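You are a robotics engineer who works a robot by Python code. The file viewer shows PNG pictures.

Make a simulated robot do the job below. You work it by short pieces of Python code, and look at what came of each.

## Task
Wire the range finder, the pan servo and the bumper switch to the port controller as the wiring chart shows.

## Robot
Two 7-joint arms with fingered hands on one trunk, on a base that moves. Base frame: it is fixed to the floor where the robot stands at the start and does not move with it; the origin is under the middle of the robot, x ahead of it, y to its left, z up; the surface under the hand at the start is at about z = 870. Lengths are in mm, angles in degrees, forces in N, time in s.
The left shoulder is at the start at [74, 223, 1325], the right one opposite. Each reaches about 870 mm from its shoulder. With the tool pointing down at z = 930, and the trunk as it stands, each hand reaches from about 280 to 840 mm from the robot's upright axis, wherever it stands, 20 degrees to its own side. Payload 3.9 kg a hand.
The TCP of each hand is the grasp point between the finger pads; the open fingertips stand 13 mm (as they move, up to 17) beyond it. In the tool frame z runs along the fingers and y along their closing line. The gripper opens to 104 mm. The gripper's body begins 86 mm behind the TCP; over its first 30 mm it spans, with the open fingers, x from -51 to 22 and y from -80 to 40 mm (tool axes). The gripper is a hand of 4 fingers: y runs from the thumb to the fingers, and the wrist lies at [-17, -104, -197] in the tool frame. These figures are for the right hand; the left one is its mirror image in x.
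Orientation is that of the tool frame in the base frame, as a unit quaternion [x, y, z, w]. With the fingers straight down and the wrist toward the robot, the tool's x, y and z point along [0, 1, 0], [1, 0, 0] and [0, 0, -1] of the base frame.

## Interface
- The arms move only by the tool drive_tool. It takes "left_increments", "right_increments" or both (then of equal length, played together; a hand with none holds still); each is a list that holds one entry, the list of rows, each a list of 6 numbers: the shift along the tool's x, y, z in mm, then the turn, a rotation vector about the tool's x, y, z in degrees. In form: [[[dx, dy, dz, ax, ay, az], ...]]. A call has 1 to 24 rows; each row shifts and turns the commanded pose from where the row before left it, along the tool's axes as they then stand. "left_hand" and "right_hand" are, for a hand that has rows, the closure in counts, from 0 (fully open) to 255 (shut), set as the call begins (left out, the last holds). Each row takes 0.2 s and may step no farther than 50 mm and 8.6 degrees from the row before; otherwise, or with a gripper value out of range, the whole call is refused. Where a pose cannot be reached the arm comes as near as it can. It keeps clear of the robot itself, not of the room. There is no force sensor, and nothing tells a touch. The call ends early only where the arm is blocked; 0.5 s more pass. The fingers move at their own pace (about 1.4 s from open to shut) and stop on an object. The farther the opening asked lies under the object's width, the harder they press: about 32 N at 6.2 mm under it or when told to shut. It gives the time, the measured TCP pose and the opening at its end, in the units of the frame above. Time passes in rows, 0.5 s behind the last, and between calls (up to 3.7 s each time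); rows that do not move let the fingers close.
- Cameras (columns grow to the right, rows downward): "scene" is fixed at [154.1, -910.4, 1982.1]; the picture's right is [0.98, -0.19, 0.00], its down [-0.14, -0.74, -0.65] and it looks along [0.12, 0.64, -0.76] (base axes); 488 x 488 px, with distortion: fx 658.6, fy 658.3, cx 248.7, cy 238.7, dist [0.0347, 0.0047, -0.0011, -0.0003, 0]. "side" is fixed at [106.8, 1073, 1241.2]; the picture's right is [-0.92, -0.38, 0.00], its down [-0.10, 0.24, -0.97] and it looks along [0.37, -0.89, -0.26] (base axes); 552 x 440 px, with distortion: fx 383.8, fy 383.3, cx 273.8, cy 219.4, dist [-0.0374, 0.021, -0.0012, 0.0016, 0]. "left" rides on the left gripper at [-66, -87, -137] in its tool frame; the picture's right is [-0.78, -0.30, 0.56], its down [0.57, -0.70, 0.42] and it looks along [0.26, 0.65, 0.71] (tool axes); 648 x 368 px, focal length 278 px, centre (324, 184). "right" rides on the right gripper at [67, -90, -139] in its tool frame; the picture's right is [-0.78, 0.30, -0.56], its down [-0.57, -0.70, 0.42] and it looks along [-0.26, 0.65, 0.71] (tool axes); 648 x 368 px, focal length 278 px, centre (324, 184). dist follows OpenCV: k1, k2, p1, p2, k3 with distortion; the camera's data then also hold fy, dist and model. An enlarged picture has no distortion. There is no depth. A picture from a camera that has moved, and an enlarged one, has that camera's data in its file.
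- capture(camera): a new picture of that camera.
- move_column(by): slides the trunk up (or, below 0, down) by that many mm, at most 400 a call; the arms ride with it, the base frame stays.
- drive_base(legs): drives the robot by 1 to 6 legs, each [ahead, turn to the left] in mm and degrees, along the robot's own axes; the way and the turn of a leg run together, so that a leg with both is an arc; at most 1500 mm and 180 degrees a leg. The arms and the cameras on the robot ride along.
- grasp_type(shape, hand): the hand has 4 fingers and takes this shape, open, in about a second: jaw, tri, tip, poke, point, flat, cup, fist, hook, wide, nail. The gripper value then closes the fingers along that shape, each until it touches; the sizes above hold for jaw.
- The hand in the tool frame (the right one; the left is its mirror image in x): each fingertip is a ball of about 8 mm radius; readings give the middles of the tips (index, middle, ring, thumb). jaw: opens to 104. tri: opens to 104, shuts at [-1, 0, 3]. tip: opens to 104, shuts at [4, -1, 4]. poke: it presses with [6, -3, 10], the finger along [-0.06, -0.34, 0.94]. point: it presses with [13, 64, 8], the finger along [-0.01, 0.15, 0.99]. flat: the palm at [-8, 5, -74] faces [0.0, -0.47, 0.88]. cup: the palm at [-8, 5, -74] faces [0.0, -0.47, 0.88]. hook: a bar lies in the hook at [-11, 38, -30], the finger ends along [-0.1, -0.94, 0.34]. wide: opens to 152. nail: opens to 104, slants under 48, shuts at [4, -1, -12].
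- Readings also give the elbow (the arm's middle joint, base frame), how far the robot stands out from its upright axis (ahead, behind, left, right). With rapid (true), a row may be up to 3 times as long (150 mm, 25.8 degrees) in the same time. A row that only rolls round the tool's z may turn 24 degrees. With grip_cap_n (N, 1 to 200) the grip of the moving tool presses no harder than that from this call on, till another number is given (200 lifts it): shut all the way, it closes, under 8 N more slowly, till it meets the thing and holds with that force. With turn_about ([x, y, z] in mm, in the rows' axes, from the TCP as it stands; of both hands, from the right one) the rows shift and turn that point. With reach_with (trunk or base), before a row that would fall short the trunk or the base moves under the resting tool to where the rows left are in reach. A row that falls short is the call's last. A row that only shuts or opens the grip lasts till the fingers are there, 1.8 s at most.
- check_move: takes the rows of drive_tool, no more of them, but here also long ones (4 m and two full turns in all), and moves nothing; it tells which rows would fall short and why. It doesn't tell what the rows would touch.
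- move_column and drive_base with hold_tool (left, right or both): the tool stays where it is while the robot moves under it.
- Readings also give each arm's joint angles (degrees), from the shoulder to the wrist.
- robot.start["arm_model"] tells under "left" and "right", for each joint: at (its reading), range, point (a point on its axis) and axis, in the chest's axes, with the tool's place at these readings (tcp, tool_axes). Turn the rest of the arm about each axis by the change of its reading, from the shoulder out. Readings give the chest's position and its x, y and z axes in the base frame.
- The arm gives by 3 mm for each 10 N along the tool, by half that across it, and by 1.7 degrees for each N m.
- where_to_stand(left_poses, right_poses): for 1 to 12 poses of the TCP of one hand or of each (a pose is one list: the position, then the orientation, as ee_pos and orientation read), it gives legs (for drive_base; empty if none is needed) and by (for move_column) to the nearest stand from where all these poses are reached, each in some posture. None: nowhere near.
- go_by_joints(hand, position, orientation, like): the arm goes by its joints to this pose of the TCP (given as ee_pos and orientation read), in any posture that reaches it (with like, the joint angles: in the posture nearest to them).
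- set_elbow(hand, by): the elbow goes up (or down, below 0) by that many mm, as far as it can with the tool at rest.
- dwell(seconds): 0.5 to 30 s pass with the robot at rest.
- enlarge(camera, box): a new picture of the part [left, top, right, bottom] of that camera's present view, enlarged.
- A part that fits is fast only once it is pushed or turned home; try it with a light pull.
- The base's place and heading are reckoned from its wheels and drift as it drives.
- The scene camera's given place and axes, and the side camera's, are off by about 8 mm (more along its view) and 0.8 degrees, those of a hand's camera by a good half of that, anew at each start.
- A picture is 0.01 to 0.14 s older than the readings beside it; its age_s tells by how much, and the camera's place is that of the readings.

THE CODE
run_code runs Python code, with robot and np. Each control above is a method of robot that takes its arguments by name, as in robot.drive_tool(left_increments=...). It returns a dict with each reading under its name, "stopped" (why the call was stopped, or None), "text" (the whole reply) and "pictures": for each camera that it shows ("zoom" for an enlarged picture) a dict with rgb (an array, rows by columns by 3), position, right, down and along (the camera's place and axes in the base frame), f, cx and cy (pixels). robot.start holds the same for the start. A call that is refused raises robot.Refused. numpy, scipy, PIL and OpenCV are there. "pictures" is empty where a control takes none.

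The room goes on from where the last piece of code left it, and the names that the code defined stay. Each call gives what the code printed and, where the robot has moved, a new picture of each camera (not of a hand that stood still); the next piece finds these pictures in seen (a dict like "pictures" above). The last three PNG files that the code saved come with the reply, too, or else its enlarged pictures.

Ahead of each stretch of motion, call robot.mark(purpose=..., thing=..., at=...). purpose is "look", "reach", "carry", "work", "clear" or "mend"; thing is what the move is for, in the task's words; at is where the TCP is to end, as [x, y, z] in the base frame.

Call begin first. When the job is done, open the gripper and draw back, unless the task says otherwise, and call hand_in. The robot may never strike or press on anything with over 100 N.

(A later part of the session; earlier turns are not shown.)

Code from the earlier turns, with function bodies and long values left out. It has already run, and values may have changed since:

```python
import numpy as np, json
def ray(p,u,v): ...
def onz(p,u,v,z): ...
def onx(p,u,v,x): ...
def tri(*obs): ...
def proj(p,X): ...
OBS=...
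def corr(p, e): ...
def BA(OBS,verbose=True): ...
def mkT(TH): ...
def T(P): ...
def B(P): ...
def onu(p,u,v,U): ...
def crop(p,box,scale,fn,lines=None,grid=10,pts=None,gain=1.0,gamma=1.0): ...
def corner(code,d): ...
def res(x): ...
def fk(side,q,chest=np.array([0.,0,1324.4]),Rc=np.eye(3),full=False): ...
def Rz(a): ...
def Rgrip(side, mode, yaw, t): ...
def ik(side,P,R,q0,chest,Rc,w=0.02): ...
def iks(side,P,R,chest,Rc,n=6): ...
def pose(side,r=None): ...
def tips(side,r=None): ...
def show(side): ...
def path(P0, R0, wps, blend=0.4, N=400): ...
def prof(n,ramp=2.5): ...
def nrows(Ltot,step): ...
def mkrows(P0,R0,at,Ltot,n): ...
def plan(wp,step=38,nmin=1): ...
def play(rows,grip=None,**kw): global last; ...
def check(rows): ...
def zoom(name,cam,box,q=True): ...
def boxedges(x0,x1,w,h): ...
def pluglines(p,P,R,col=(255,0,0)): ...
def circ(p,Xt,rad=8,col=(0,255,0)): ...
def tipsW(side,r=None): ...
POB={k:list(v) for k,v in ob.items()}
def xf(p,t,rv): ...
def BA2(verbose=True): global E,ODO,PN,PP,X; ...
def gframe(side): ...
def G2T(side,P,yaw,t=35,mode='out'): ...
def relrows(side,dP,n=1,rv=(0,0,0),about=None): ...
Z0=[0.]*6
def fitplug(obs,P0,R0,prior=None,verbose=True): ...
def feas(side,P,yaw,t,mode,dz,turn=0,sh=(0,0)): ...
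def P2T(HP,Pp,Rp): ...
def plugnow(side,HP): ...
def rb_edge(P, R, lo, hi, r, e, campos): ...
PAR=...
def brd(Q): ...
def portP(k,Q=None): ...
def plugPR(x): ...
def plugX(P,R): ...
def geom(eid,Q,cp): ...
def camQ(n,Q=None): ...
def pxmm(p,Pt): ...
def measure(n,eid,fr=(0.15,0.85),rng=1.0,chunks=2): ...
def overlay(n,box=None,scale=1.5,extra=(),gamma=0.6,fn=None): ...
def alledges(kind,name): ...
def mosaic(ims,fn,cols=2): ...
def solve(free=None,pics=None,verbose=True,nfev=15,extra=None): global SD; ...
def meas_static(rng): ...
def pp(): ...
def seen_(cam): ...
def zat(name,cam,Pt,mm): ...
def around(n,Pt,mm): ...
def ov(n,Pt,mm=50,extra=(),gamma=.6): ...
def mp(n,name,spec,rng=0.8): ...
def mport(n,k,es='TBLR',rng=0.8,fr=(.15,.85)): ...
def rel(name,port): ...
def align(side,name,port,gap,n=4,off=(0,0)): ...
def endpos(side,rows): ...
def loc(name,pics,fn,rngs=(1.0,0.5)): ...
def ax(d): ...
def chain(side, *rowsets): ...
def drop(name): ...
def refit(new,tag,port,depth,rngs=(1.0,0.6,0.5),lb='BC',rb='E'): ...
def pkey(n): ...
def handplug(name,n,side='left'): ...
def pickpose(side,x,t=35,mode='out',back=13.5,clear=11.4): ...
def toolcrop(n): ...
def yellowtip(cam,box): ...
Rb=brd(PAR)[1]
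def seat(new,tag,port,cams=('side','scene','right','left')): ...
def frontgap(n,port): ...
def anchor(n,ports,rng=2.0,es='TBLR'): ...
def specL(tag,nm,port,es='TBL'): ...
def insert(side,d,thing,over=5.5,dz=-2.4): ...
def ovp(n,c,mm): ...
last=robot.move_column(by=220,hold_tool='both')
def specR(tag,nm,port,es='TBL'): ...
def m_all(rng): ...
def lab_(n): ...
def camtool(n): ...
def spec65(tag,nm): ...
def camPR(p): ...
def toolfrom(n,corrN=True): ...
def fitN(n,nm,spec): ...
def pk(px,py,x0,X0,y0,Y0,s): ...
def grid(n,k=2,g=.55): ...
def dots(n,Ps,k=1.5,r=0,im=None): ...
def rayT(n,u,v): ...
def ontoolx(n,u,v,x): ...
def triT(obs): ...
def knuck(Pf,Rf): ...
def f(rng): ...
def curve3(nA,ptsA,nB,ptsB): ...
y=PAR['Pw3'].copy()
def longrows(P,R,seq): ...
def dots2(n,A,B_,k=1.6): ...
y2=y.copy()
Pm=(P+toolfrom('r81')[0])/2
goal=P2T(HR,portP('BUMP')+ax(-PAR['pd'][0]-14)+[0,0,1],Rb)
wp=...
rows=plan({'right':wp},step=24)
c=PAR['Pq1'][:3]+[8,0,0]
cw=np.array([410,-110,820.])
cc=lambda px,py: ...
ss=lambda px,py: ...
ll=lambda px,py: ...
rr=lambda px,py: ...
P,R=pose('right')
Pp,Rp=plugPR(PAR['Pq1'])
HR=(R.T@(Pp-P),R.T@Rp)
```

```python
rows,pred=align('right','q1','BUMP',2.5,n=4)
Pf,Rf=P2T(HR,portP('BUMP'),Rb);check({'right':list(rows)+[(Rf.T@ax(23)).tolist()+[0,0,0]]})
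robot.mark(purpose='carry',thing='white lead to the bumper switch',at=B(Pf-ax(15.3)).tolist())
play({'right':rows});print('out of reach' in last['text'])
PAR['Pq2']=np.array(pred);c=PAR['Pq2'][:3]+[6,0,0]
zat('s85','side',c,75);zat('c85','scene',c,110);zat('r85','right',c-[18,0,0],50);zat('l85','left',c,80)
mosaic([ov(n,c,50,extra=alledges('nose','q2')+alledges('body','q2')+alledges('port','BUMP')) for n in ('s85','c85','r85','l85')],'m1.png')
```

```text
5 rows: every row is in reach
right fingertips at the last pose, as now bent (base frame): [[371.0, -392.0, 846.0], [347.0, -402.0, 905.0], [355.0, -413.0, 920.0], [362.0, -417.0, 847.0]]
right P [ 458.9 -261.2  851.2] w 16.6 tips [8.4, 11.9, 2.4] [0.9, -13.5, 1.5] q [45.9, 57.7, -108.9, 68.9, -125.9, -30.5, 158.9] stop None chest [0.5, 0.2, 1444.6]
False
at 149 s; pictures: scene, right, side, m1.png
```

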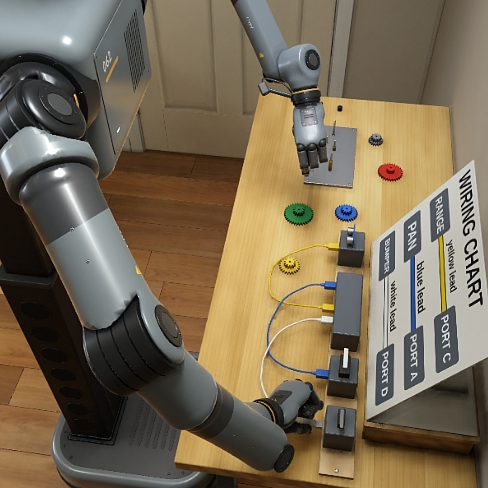

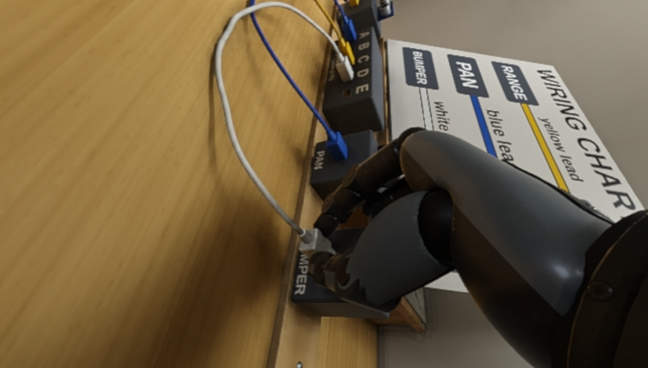

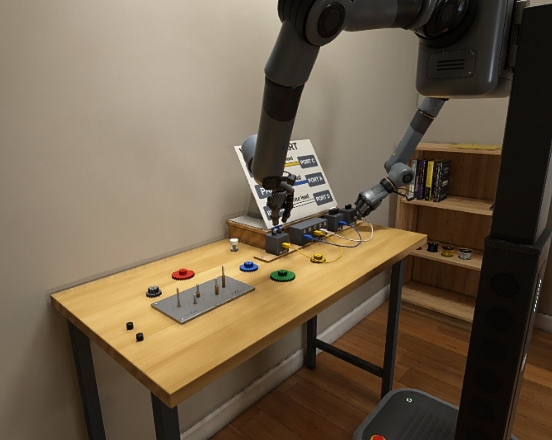

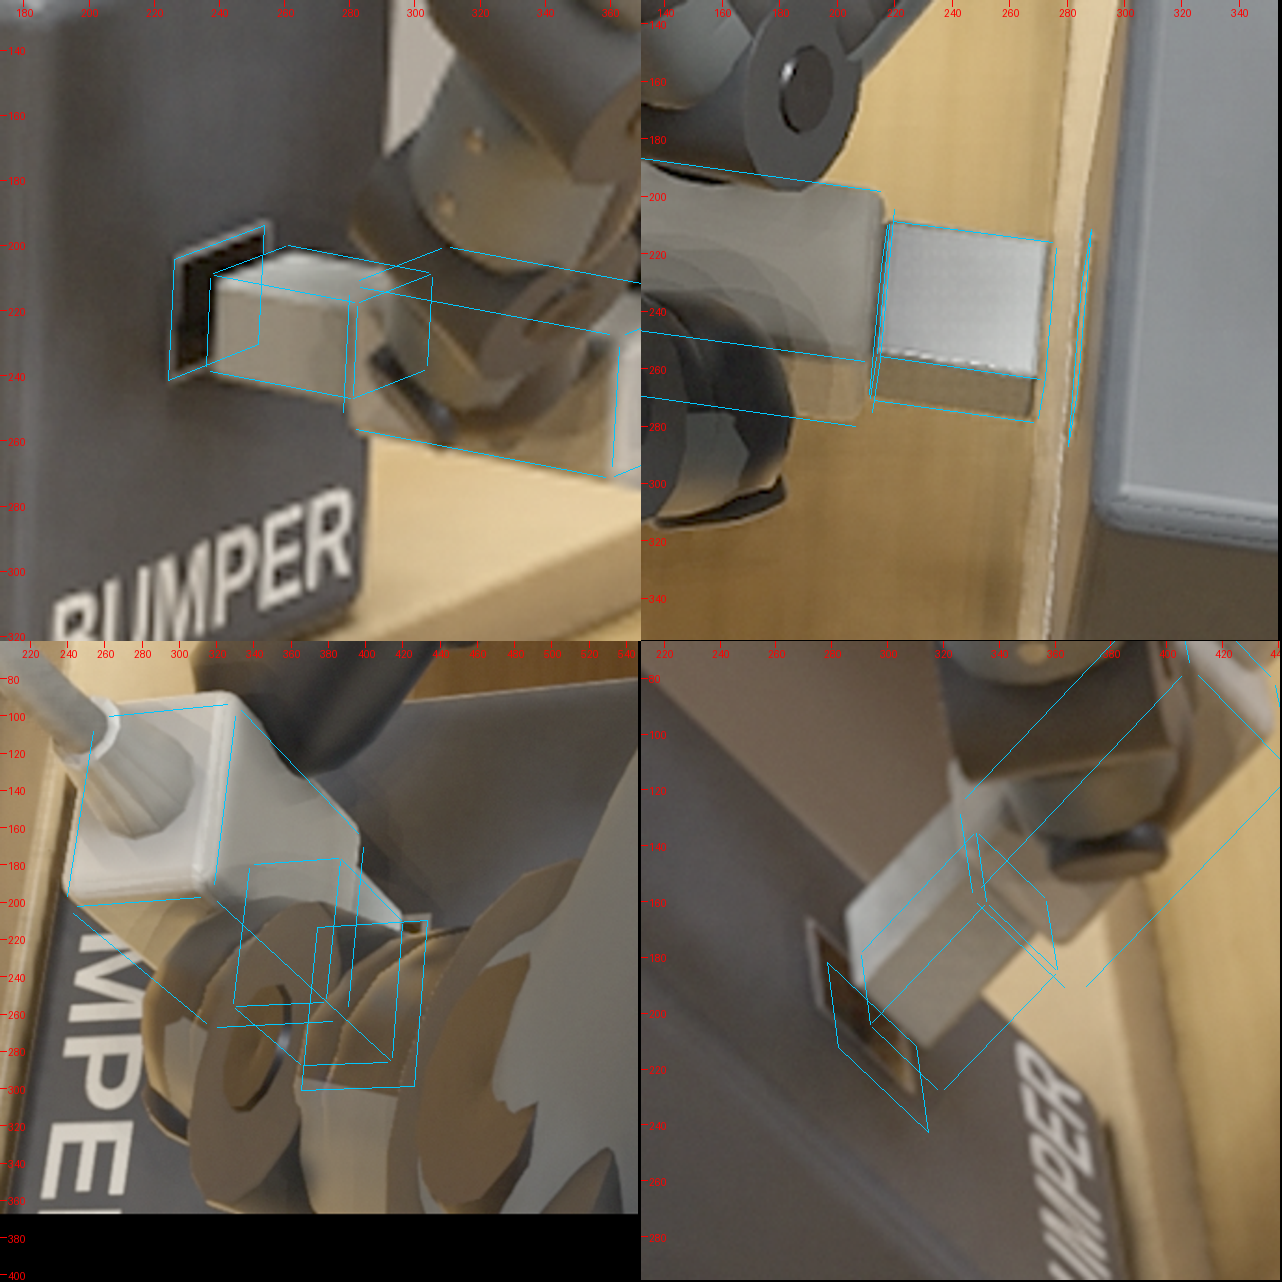

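```python
p=camQ('l85');u0,v0=proj(p,B(portP('BUMP')))[0]
OBS['BUMP'].append(('l85',u0-19/2.79,v0-42/2.79));PAR[('N',pkey('l85'))]=np.zeros(6);solve([('N',pkey('l85'))],pics={'l85'},verbose=False);OBS['BUMP'].pop()
anchor('l85',['BUMP'],1.2,'TL')
PAR['Pq2'][0]-=0.4
loc('q2',['s85','c85','r85','l85'],specR('85','q2','BUMP','TL'),(1.0,0.7,0.5));print(PAR['Pq2']);d,a=rel('q2','BUMP')
mosaic([ov(n,c,50,extra=alledges('nose','q2')+alledges('body','q2')+alledges('port','BUMP')) for n in ('s85','c85','r85','l85')],'m1.png')
```

```text
med res 0.54 n 49 outliers [(('c85', ('nose', 'q2', 'FT')), [-3.9, -4.5])]
sd [0.05, 0.05, 0.05, 0.27, 0.19, 0.47]
[ 470.7 -260.5  839.8   -1.1   -0.2    0.7]
tip-port [-3.02, 0.21, -0.2] ypr [-0.63, -0.17, 0.67]
at 149 s; pictures: m1.png
```

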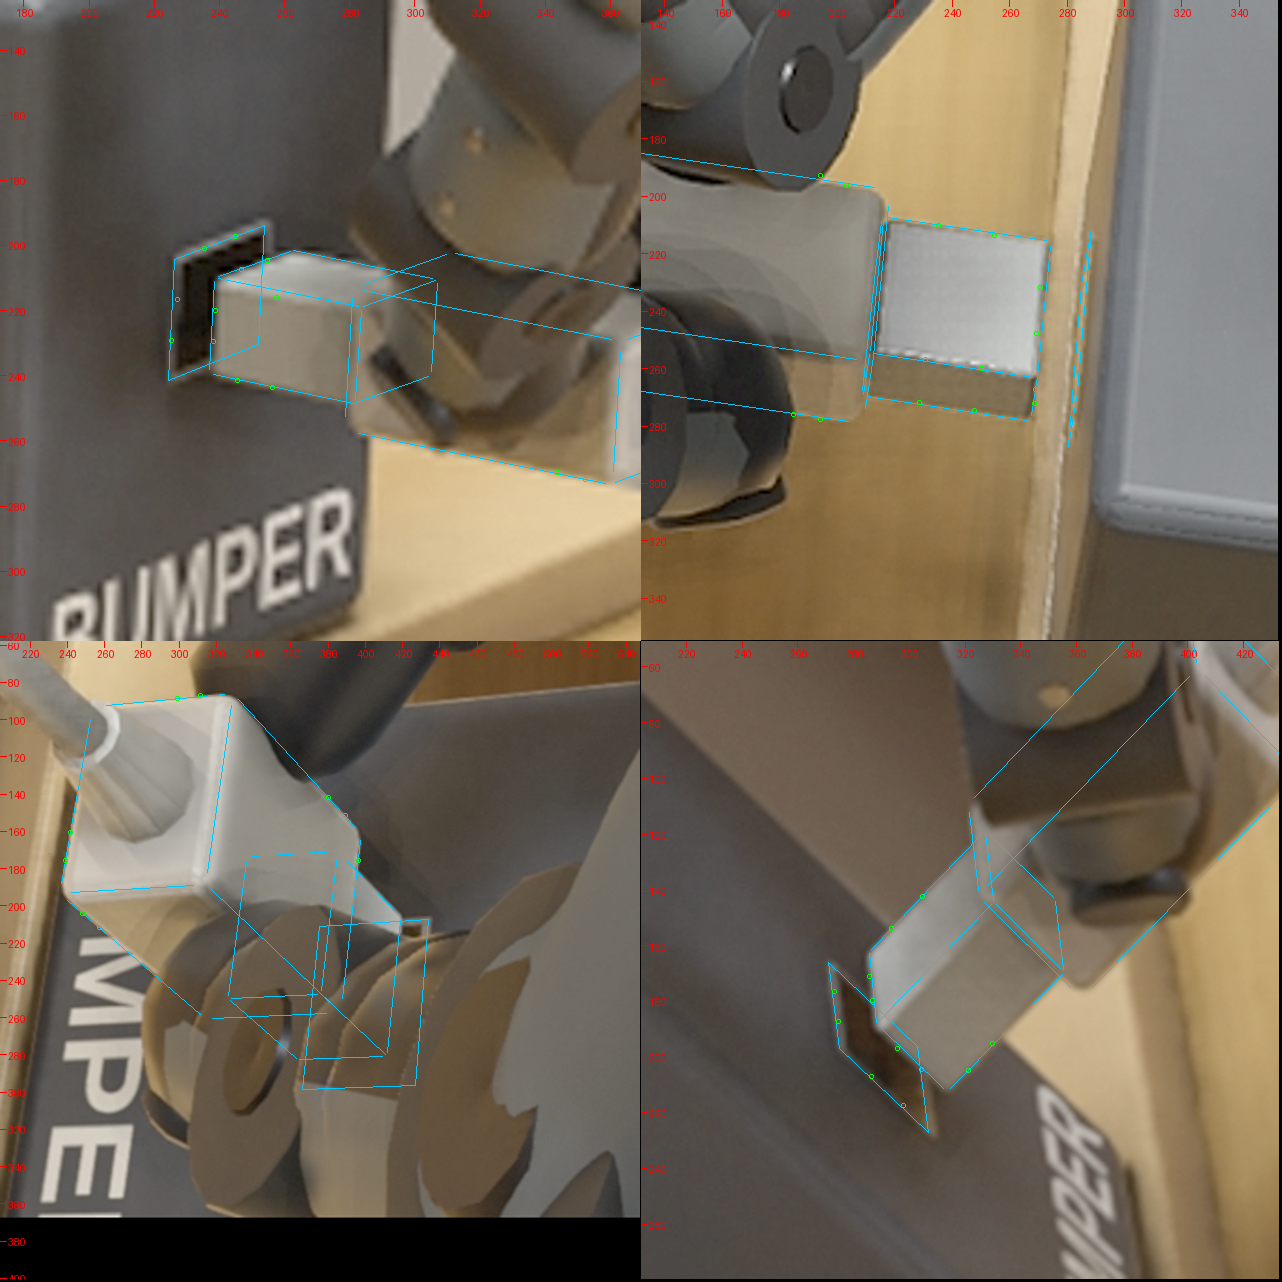

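```python
P0=pose('right')[0];g=-d[0]
robot.mark(purpose='work',thing='white plug into the bumper switch',at=B(P0+ax(g+12.8)).tolist())
rows=chain('right',[],(Rb@[g-1,-d[1],-d[2]],1),(Rb@[3.5,0,0],2),(Rb@[6.0,0.7,-0.8],2))
play({'right':rows});print('lag',g+8.5-(Rb.T@(pose('right')[0]-P0))[0],Rb.T@(pose('right')[0]-P0))
PAR['Pq3']=plugX(portP('BUMP')+ax(-6.5),Rb);c=portP('BUMP')+[-10,0,0]
zat('s86','side',c,75);zat('c86','scene',c,110);zat('r86','right',c-[10,0,0],50)
mosaic([ov(n,c,50,extra=alledges('nose','q3')+alledges('body','q3')+alledges('port','BUMP')) for n in ('s86','c86','r86')],'m1.png')
```

```text
right P [ 469.5 -261.4  850.7] w 15.3 tips [8.0, 10.9, 2.3] [0.5, -14.0, 2.5] q [47.3, 56.3, -110.0, 66.9, -127.0, -30.9, 161.4] stop None chest [0.2, 0.0, 1444.7]
lag 0.9517578629692256 [10.6 -0.1 -0.5]
at 150 s; pictures: scene, right, side, m1.png
```

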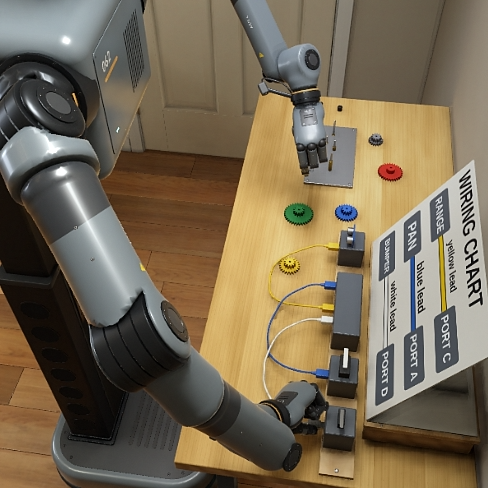

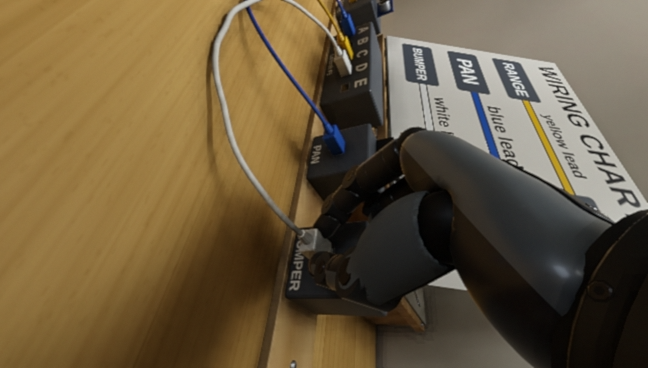

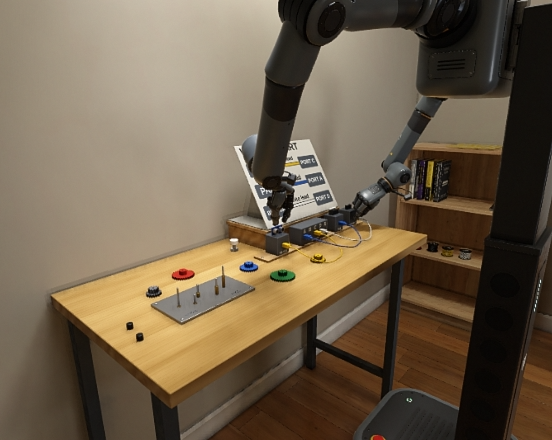

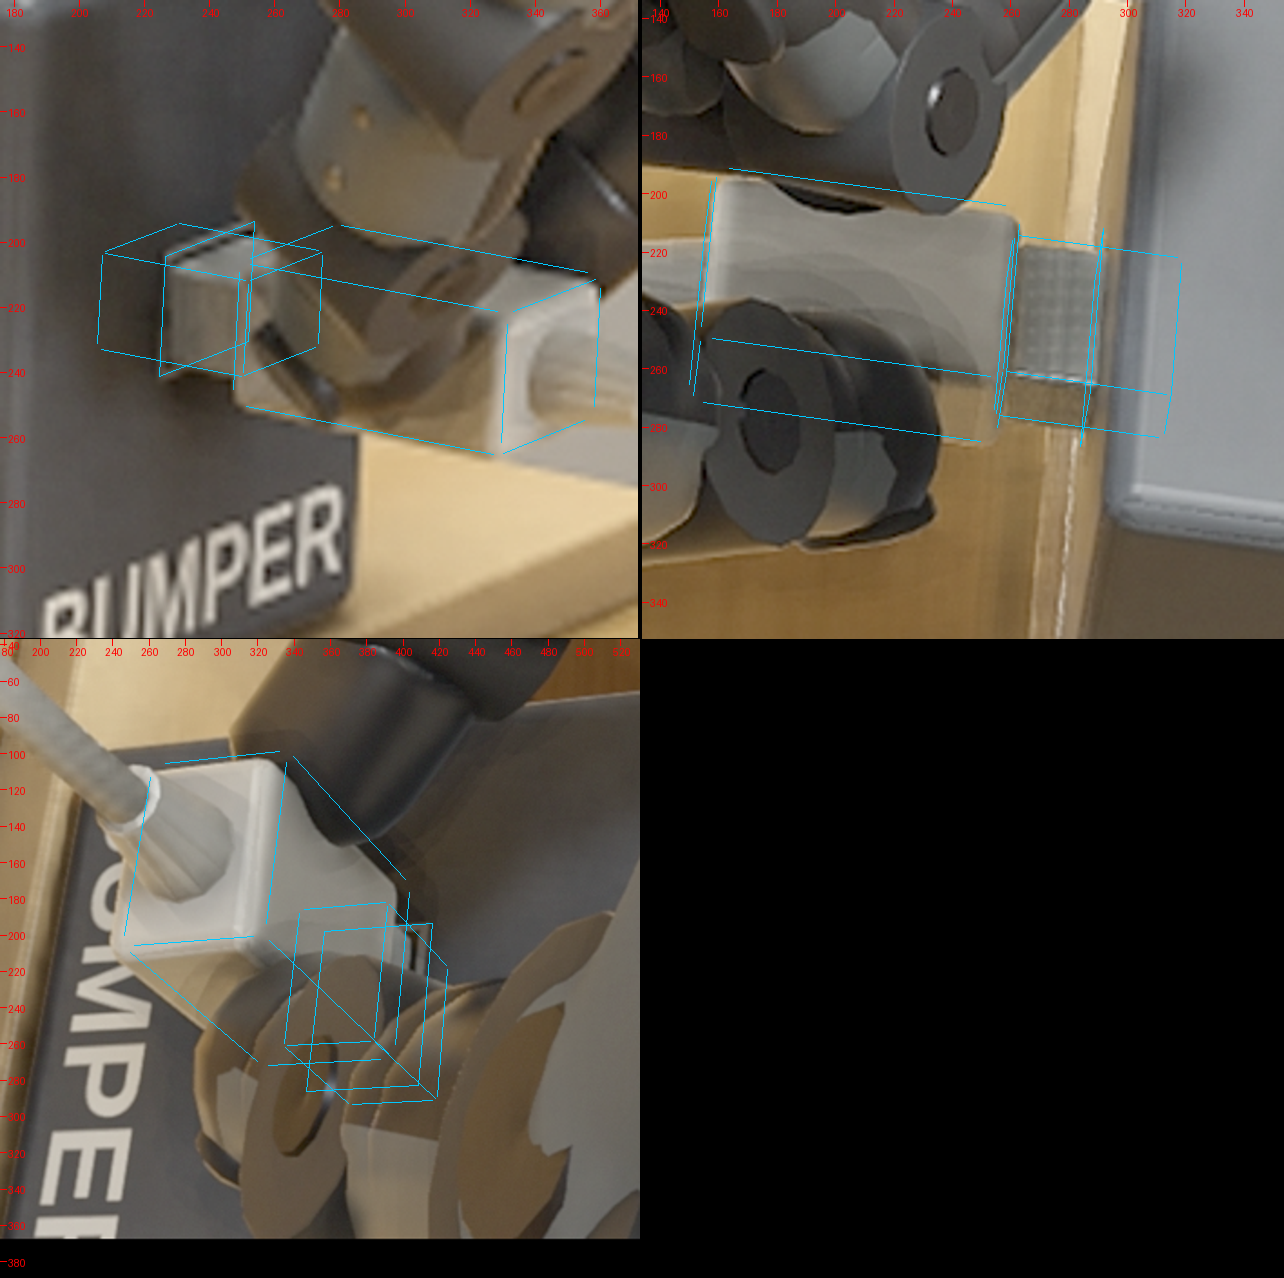

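```python
play({'right':chain('right',[],(Rb@[10.8,2.6,-0.6],4))});print('out of reach' in last['text'],Rb.T@(pose('right')[0]-P0))
seat('q4','87','BUMP');frontgap('c87','BUMP')
```

```text
right P [ 472.5 -260.   849.9] w 13.0 tips [8.0, 9.9, 3.6] [0.5, -14.0, 2.5] q [48.2, 55.5, -110.5, 66.0, -127.3, -30.5, 162.8] stop None chest [-1.9, 0.9, 1444.4]
False [13.6  1.3 -1.3]
c87 BUMP gap [[-0.34, -0.34, -0.18], [-0.29, -0.29, -0.03]]
at 152 s; pictures: scene, right, side, m1.png
```

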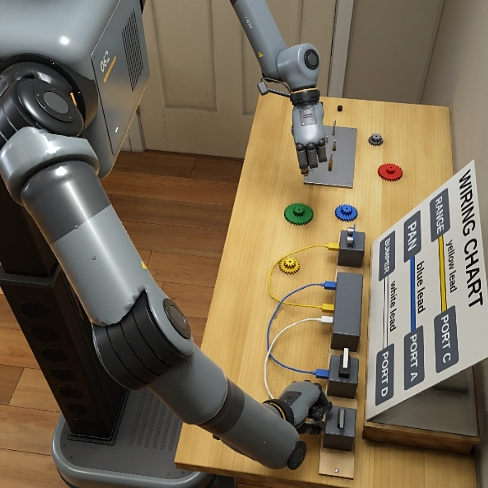

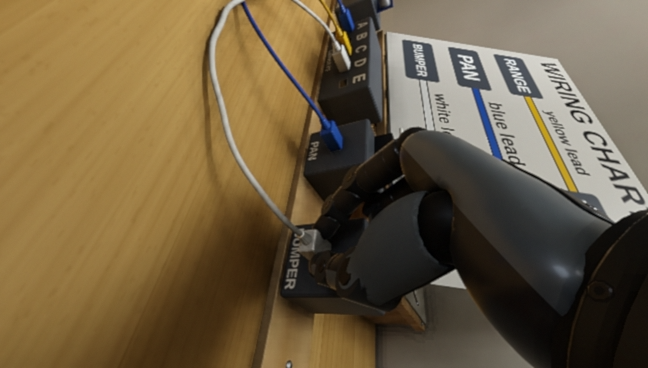

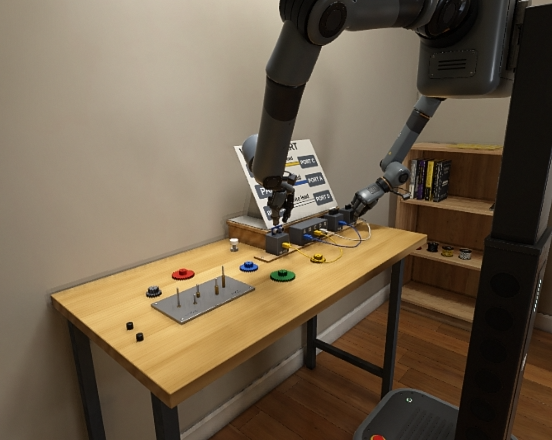

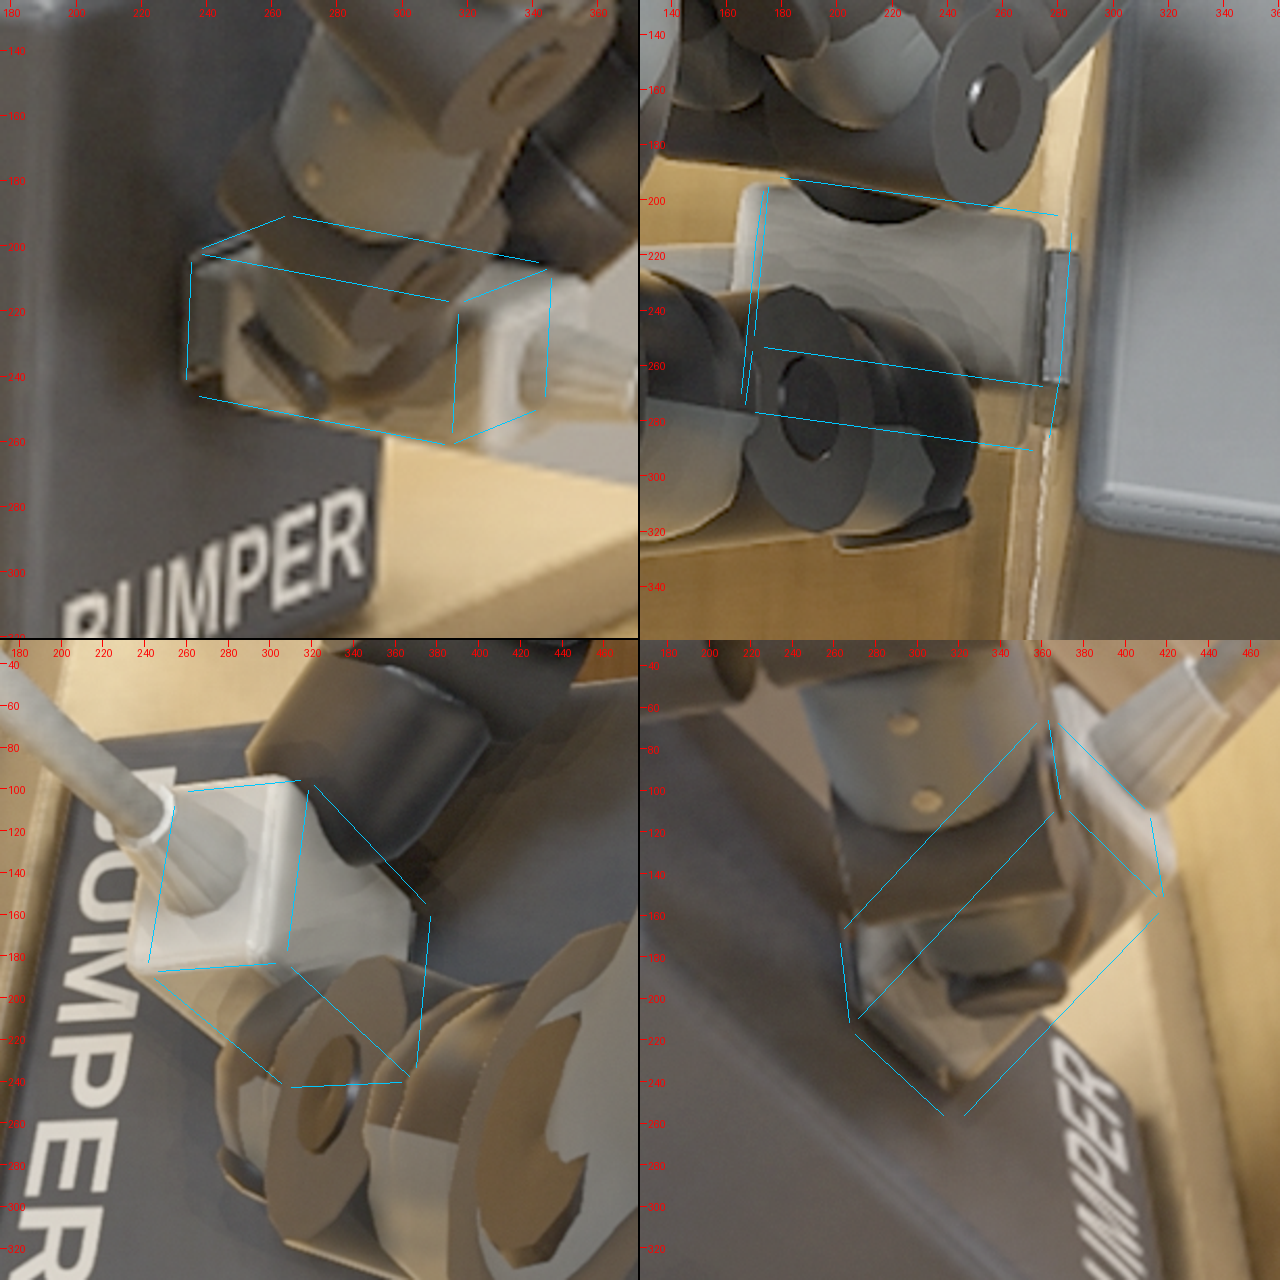

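```python
PAR['Pq4']=plugX(portP('BUMP')+ax(-2.4)+[0,-0.3,-0.2],Rz(0.8))
def f(rng):
    mp('c87','q4','bFT bLT:.85,.97 bLT:.03,.13 bKT:.6,.9 bRB:.85,.97 nLT:.05,.18 nRT:.05,.18',rng);mp('s87','q4','bLB:.1,.9 bFL:.1,.9 bKT:.1,.4',rng)
    mp('r87','q4','bKB:.05,.4 bRB:.05,.3 bLT:.75,.98 bFT:.65,.95 bKL:.5,.9',rng)
loc('q4',['s87','c87','r87'],f,(0.8,0.5));print(PAR['Pq4']);d,a=rel('q4','BUMP')
c=portP('BUMP')+[-10,0,0]
mosaic([ov(n,c,45,extra=alledges('nose','q4')+alledges('body','q4')) for n in ('s87','c87','r87')],'m1.png')
P,R=pose('right');knuck(P,R)
```

```text
med res 0.26 n 22 outliers [(('r87', ('body', 'q4', 'FT')), [-0.5, 3.4]), (('s87', ('body', 'q4', 'LB')), [3.1, -0.8])]
sd [0.09, 0.1, 0.17, 0.33, 0.52, 0.86]
[ 485.  -261.2  839.7   -0.2   -0.8    0.9]
tip-port [11.26, -0.18, -0.11] ypr [0.27, -0.79, 0.89]
ringPIP front [ 496.5 -247.8  898.4] low [ 483.4 -248.7  889.8] lowest past the face 897.6
ringDIP front [ 484.3 -272.3  901.3] low [ 471.2 -273.2  892.7] lowest past the face None
ringMCP front [ 472.1 -238.5  937.7] low [ 464.9 -241.   932.7] lowest past the face None
midPIP front [ 482.2 -233.8  881.9] low [ 469.2 -234.8  873.3] lowest past the face None
at 152 s; pictures: m1.png
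```

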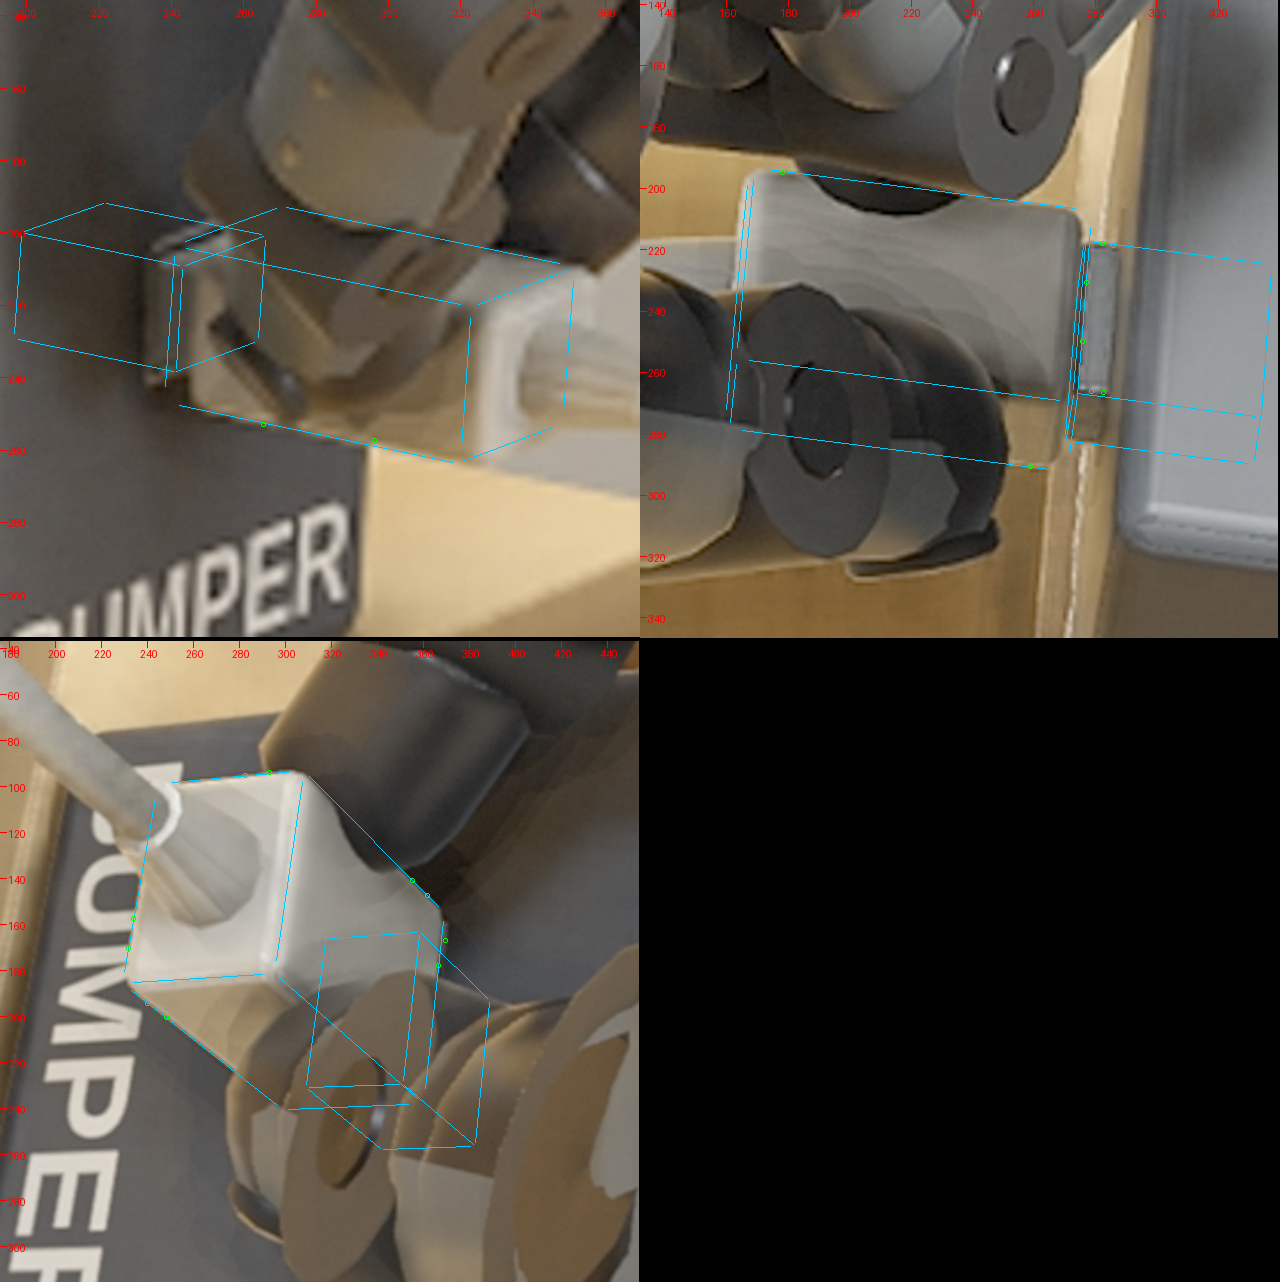

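```python
play({'right':chain('right',[],(Rb@[3.5,0.9,0.2],2))});print('out of reach' in last['text'],Rb.T@(pose('right')[0]-P0))
seat('q4','88','BUMP');frontgap('c88','BUMP')
c=portP('BUMP')+[-4,0,0]
mosaic([ov('c87',c,30),ov('c88',c,30),ov('s87',c,35),ov('s88',c,35)],'m2.png')
```

```text
right P [ 476.6 -260.4  851.4] w 13.1 tips [8.0, 9.9, 3.6] [0.5, -14.0, 2.5] q [48.4, 55.2, -110.6, 65.7, -127.4, -30.5, 163.2] stop None chest [-1.6, 0.8, 1444.4]
False [17.6  0.9  0.2]
c88 BUMP gap [[0.67, 0.72, 0.78], [0.13, 0.61]]
at 152 s; pictures: scene, side, m1.png, m2.png
```

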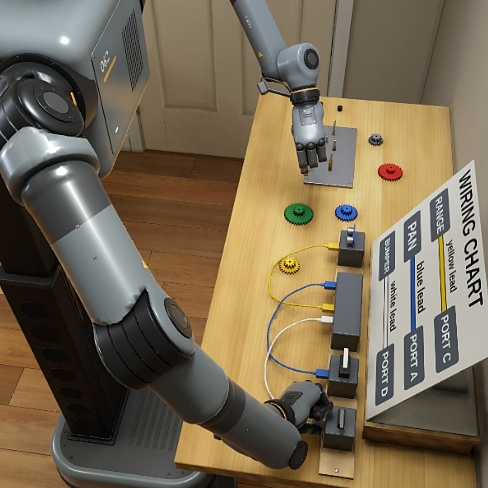

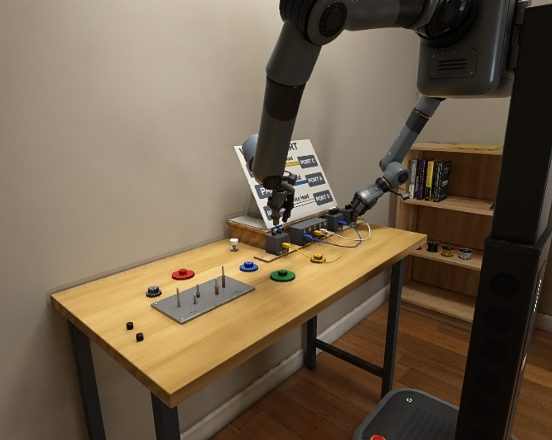

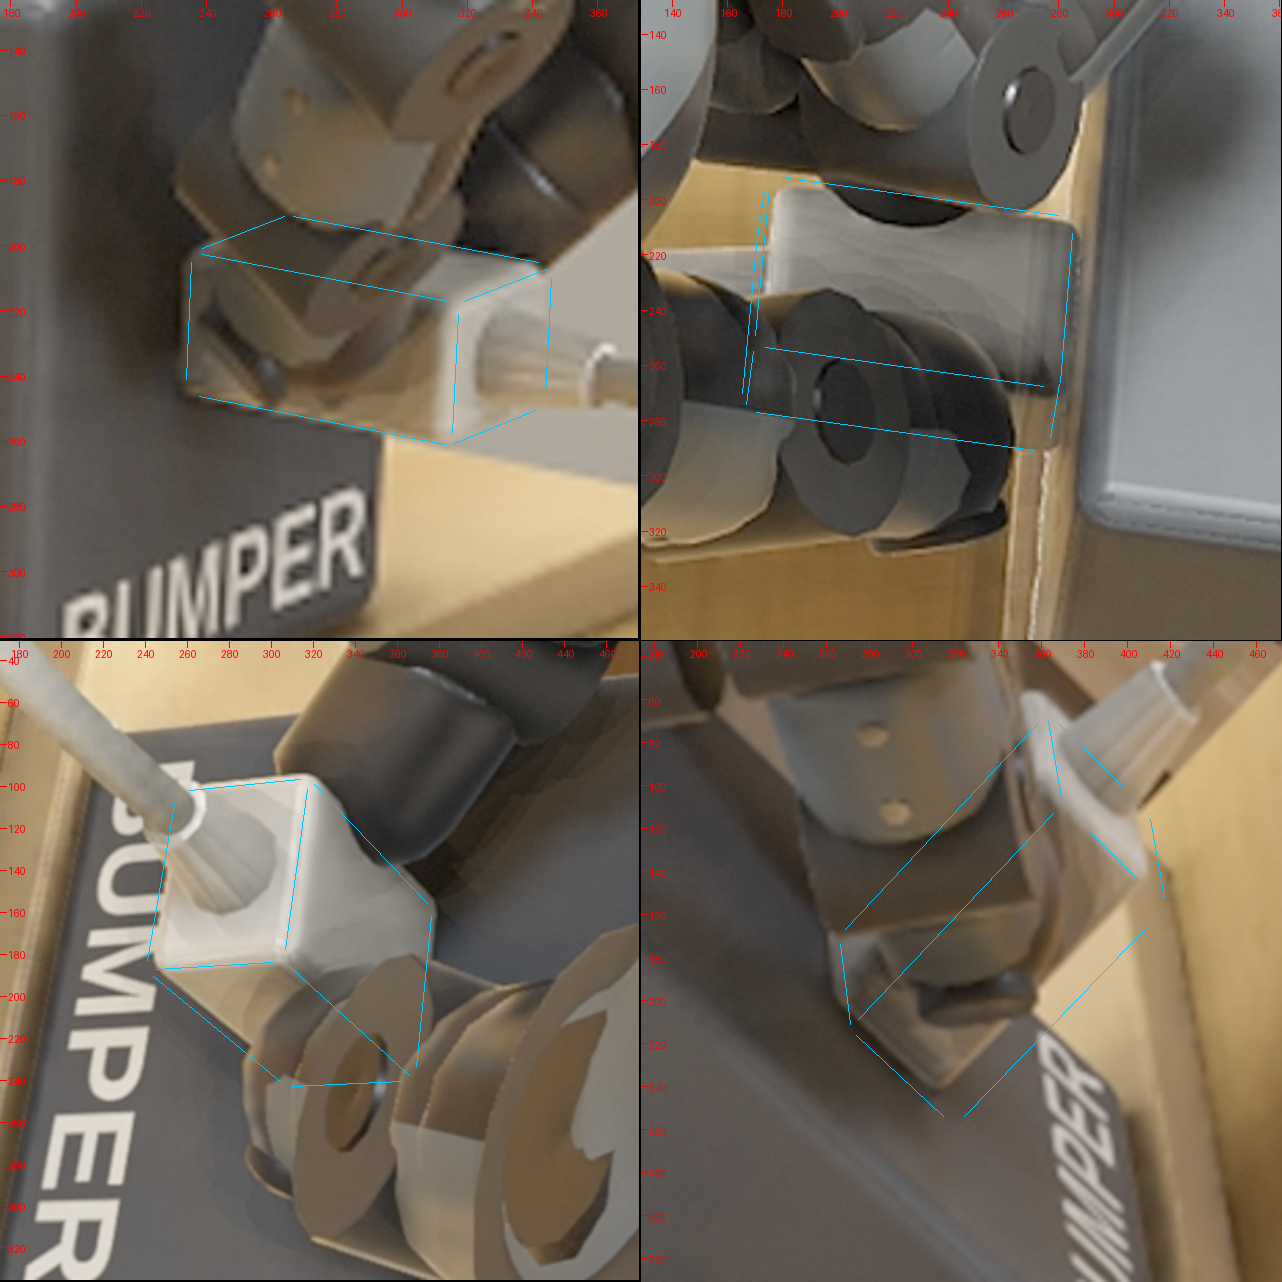

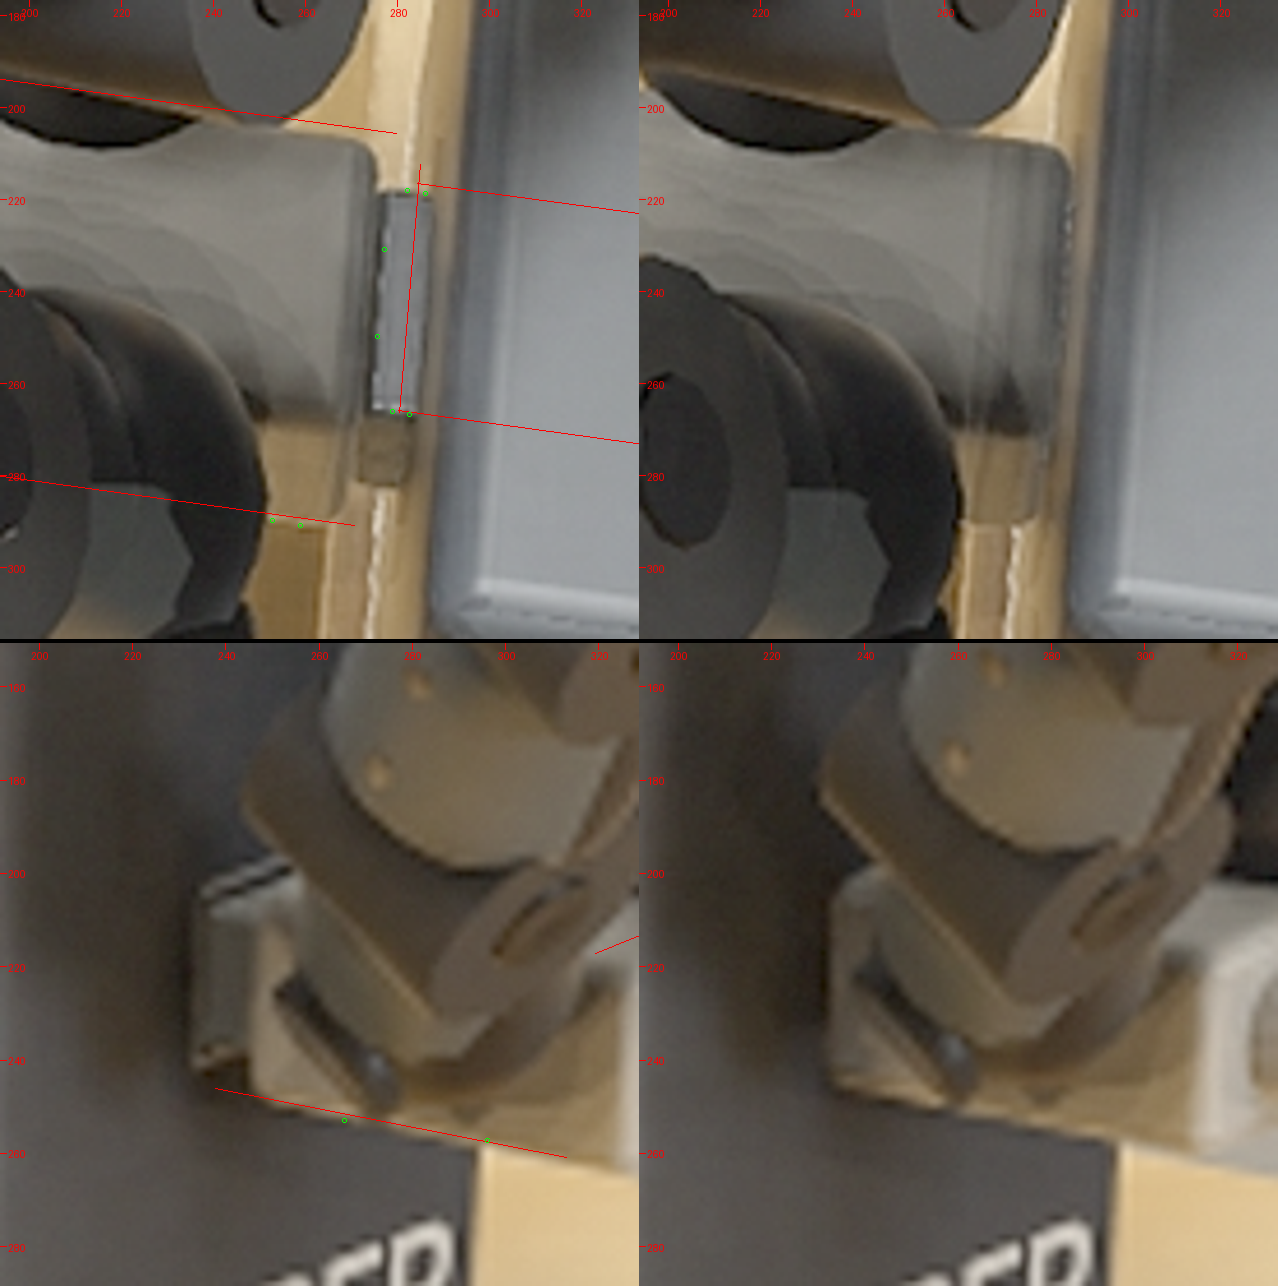

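```python
P1=pose('right')[0]
robot.mark(purpose='work',thing='light pull on the white plug in the bumper switch',at=B(P1+ax(-1.5)).tolist())
play({'right':relrows('right',Rb@[-11.2,-3.6,1.3],4)});print(Rb.T@(pose('right')[0]-P1),Rb.T@(pose('right')[0]-P0),'commanded',g+22.8-11.2)
seat('q4','89','BUMP')
mosaic([ov('c88',c,45),ov('c89',c,45),ov('s88',c,45),ov('s89',c,45)],'m2.png')
```

```text
right P [ 475.7 -258.7  852.9] w 12.2 tips [7.2, 6.5, 1.9] [-1.8, -8.0, -1.3] q [47.7, 56.3, -109.9, 66.9, -126.5, -30.6, 161.3] stop None chest [0.3, -0.1, 1443.9]
[-0.8  1.7  1.5] [16.8  2.6  1.7] commanded 14.619680550945539
at 154 s; pictures: scene, side, m1.png, m2.png
```

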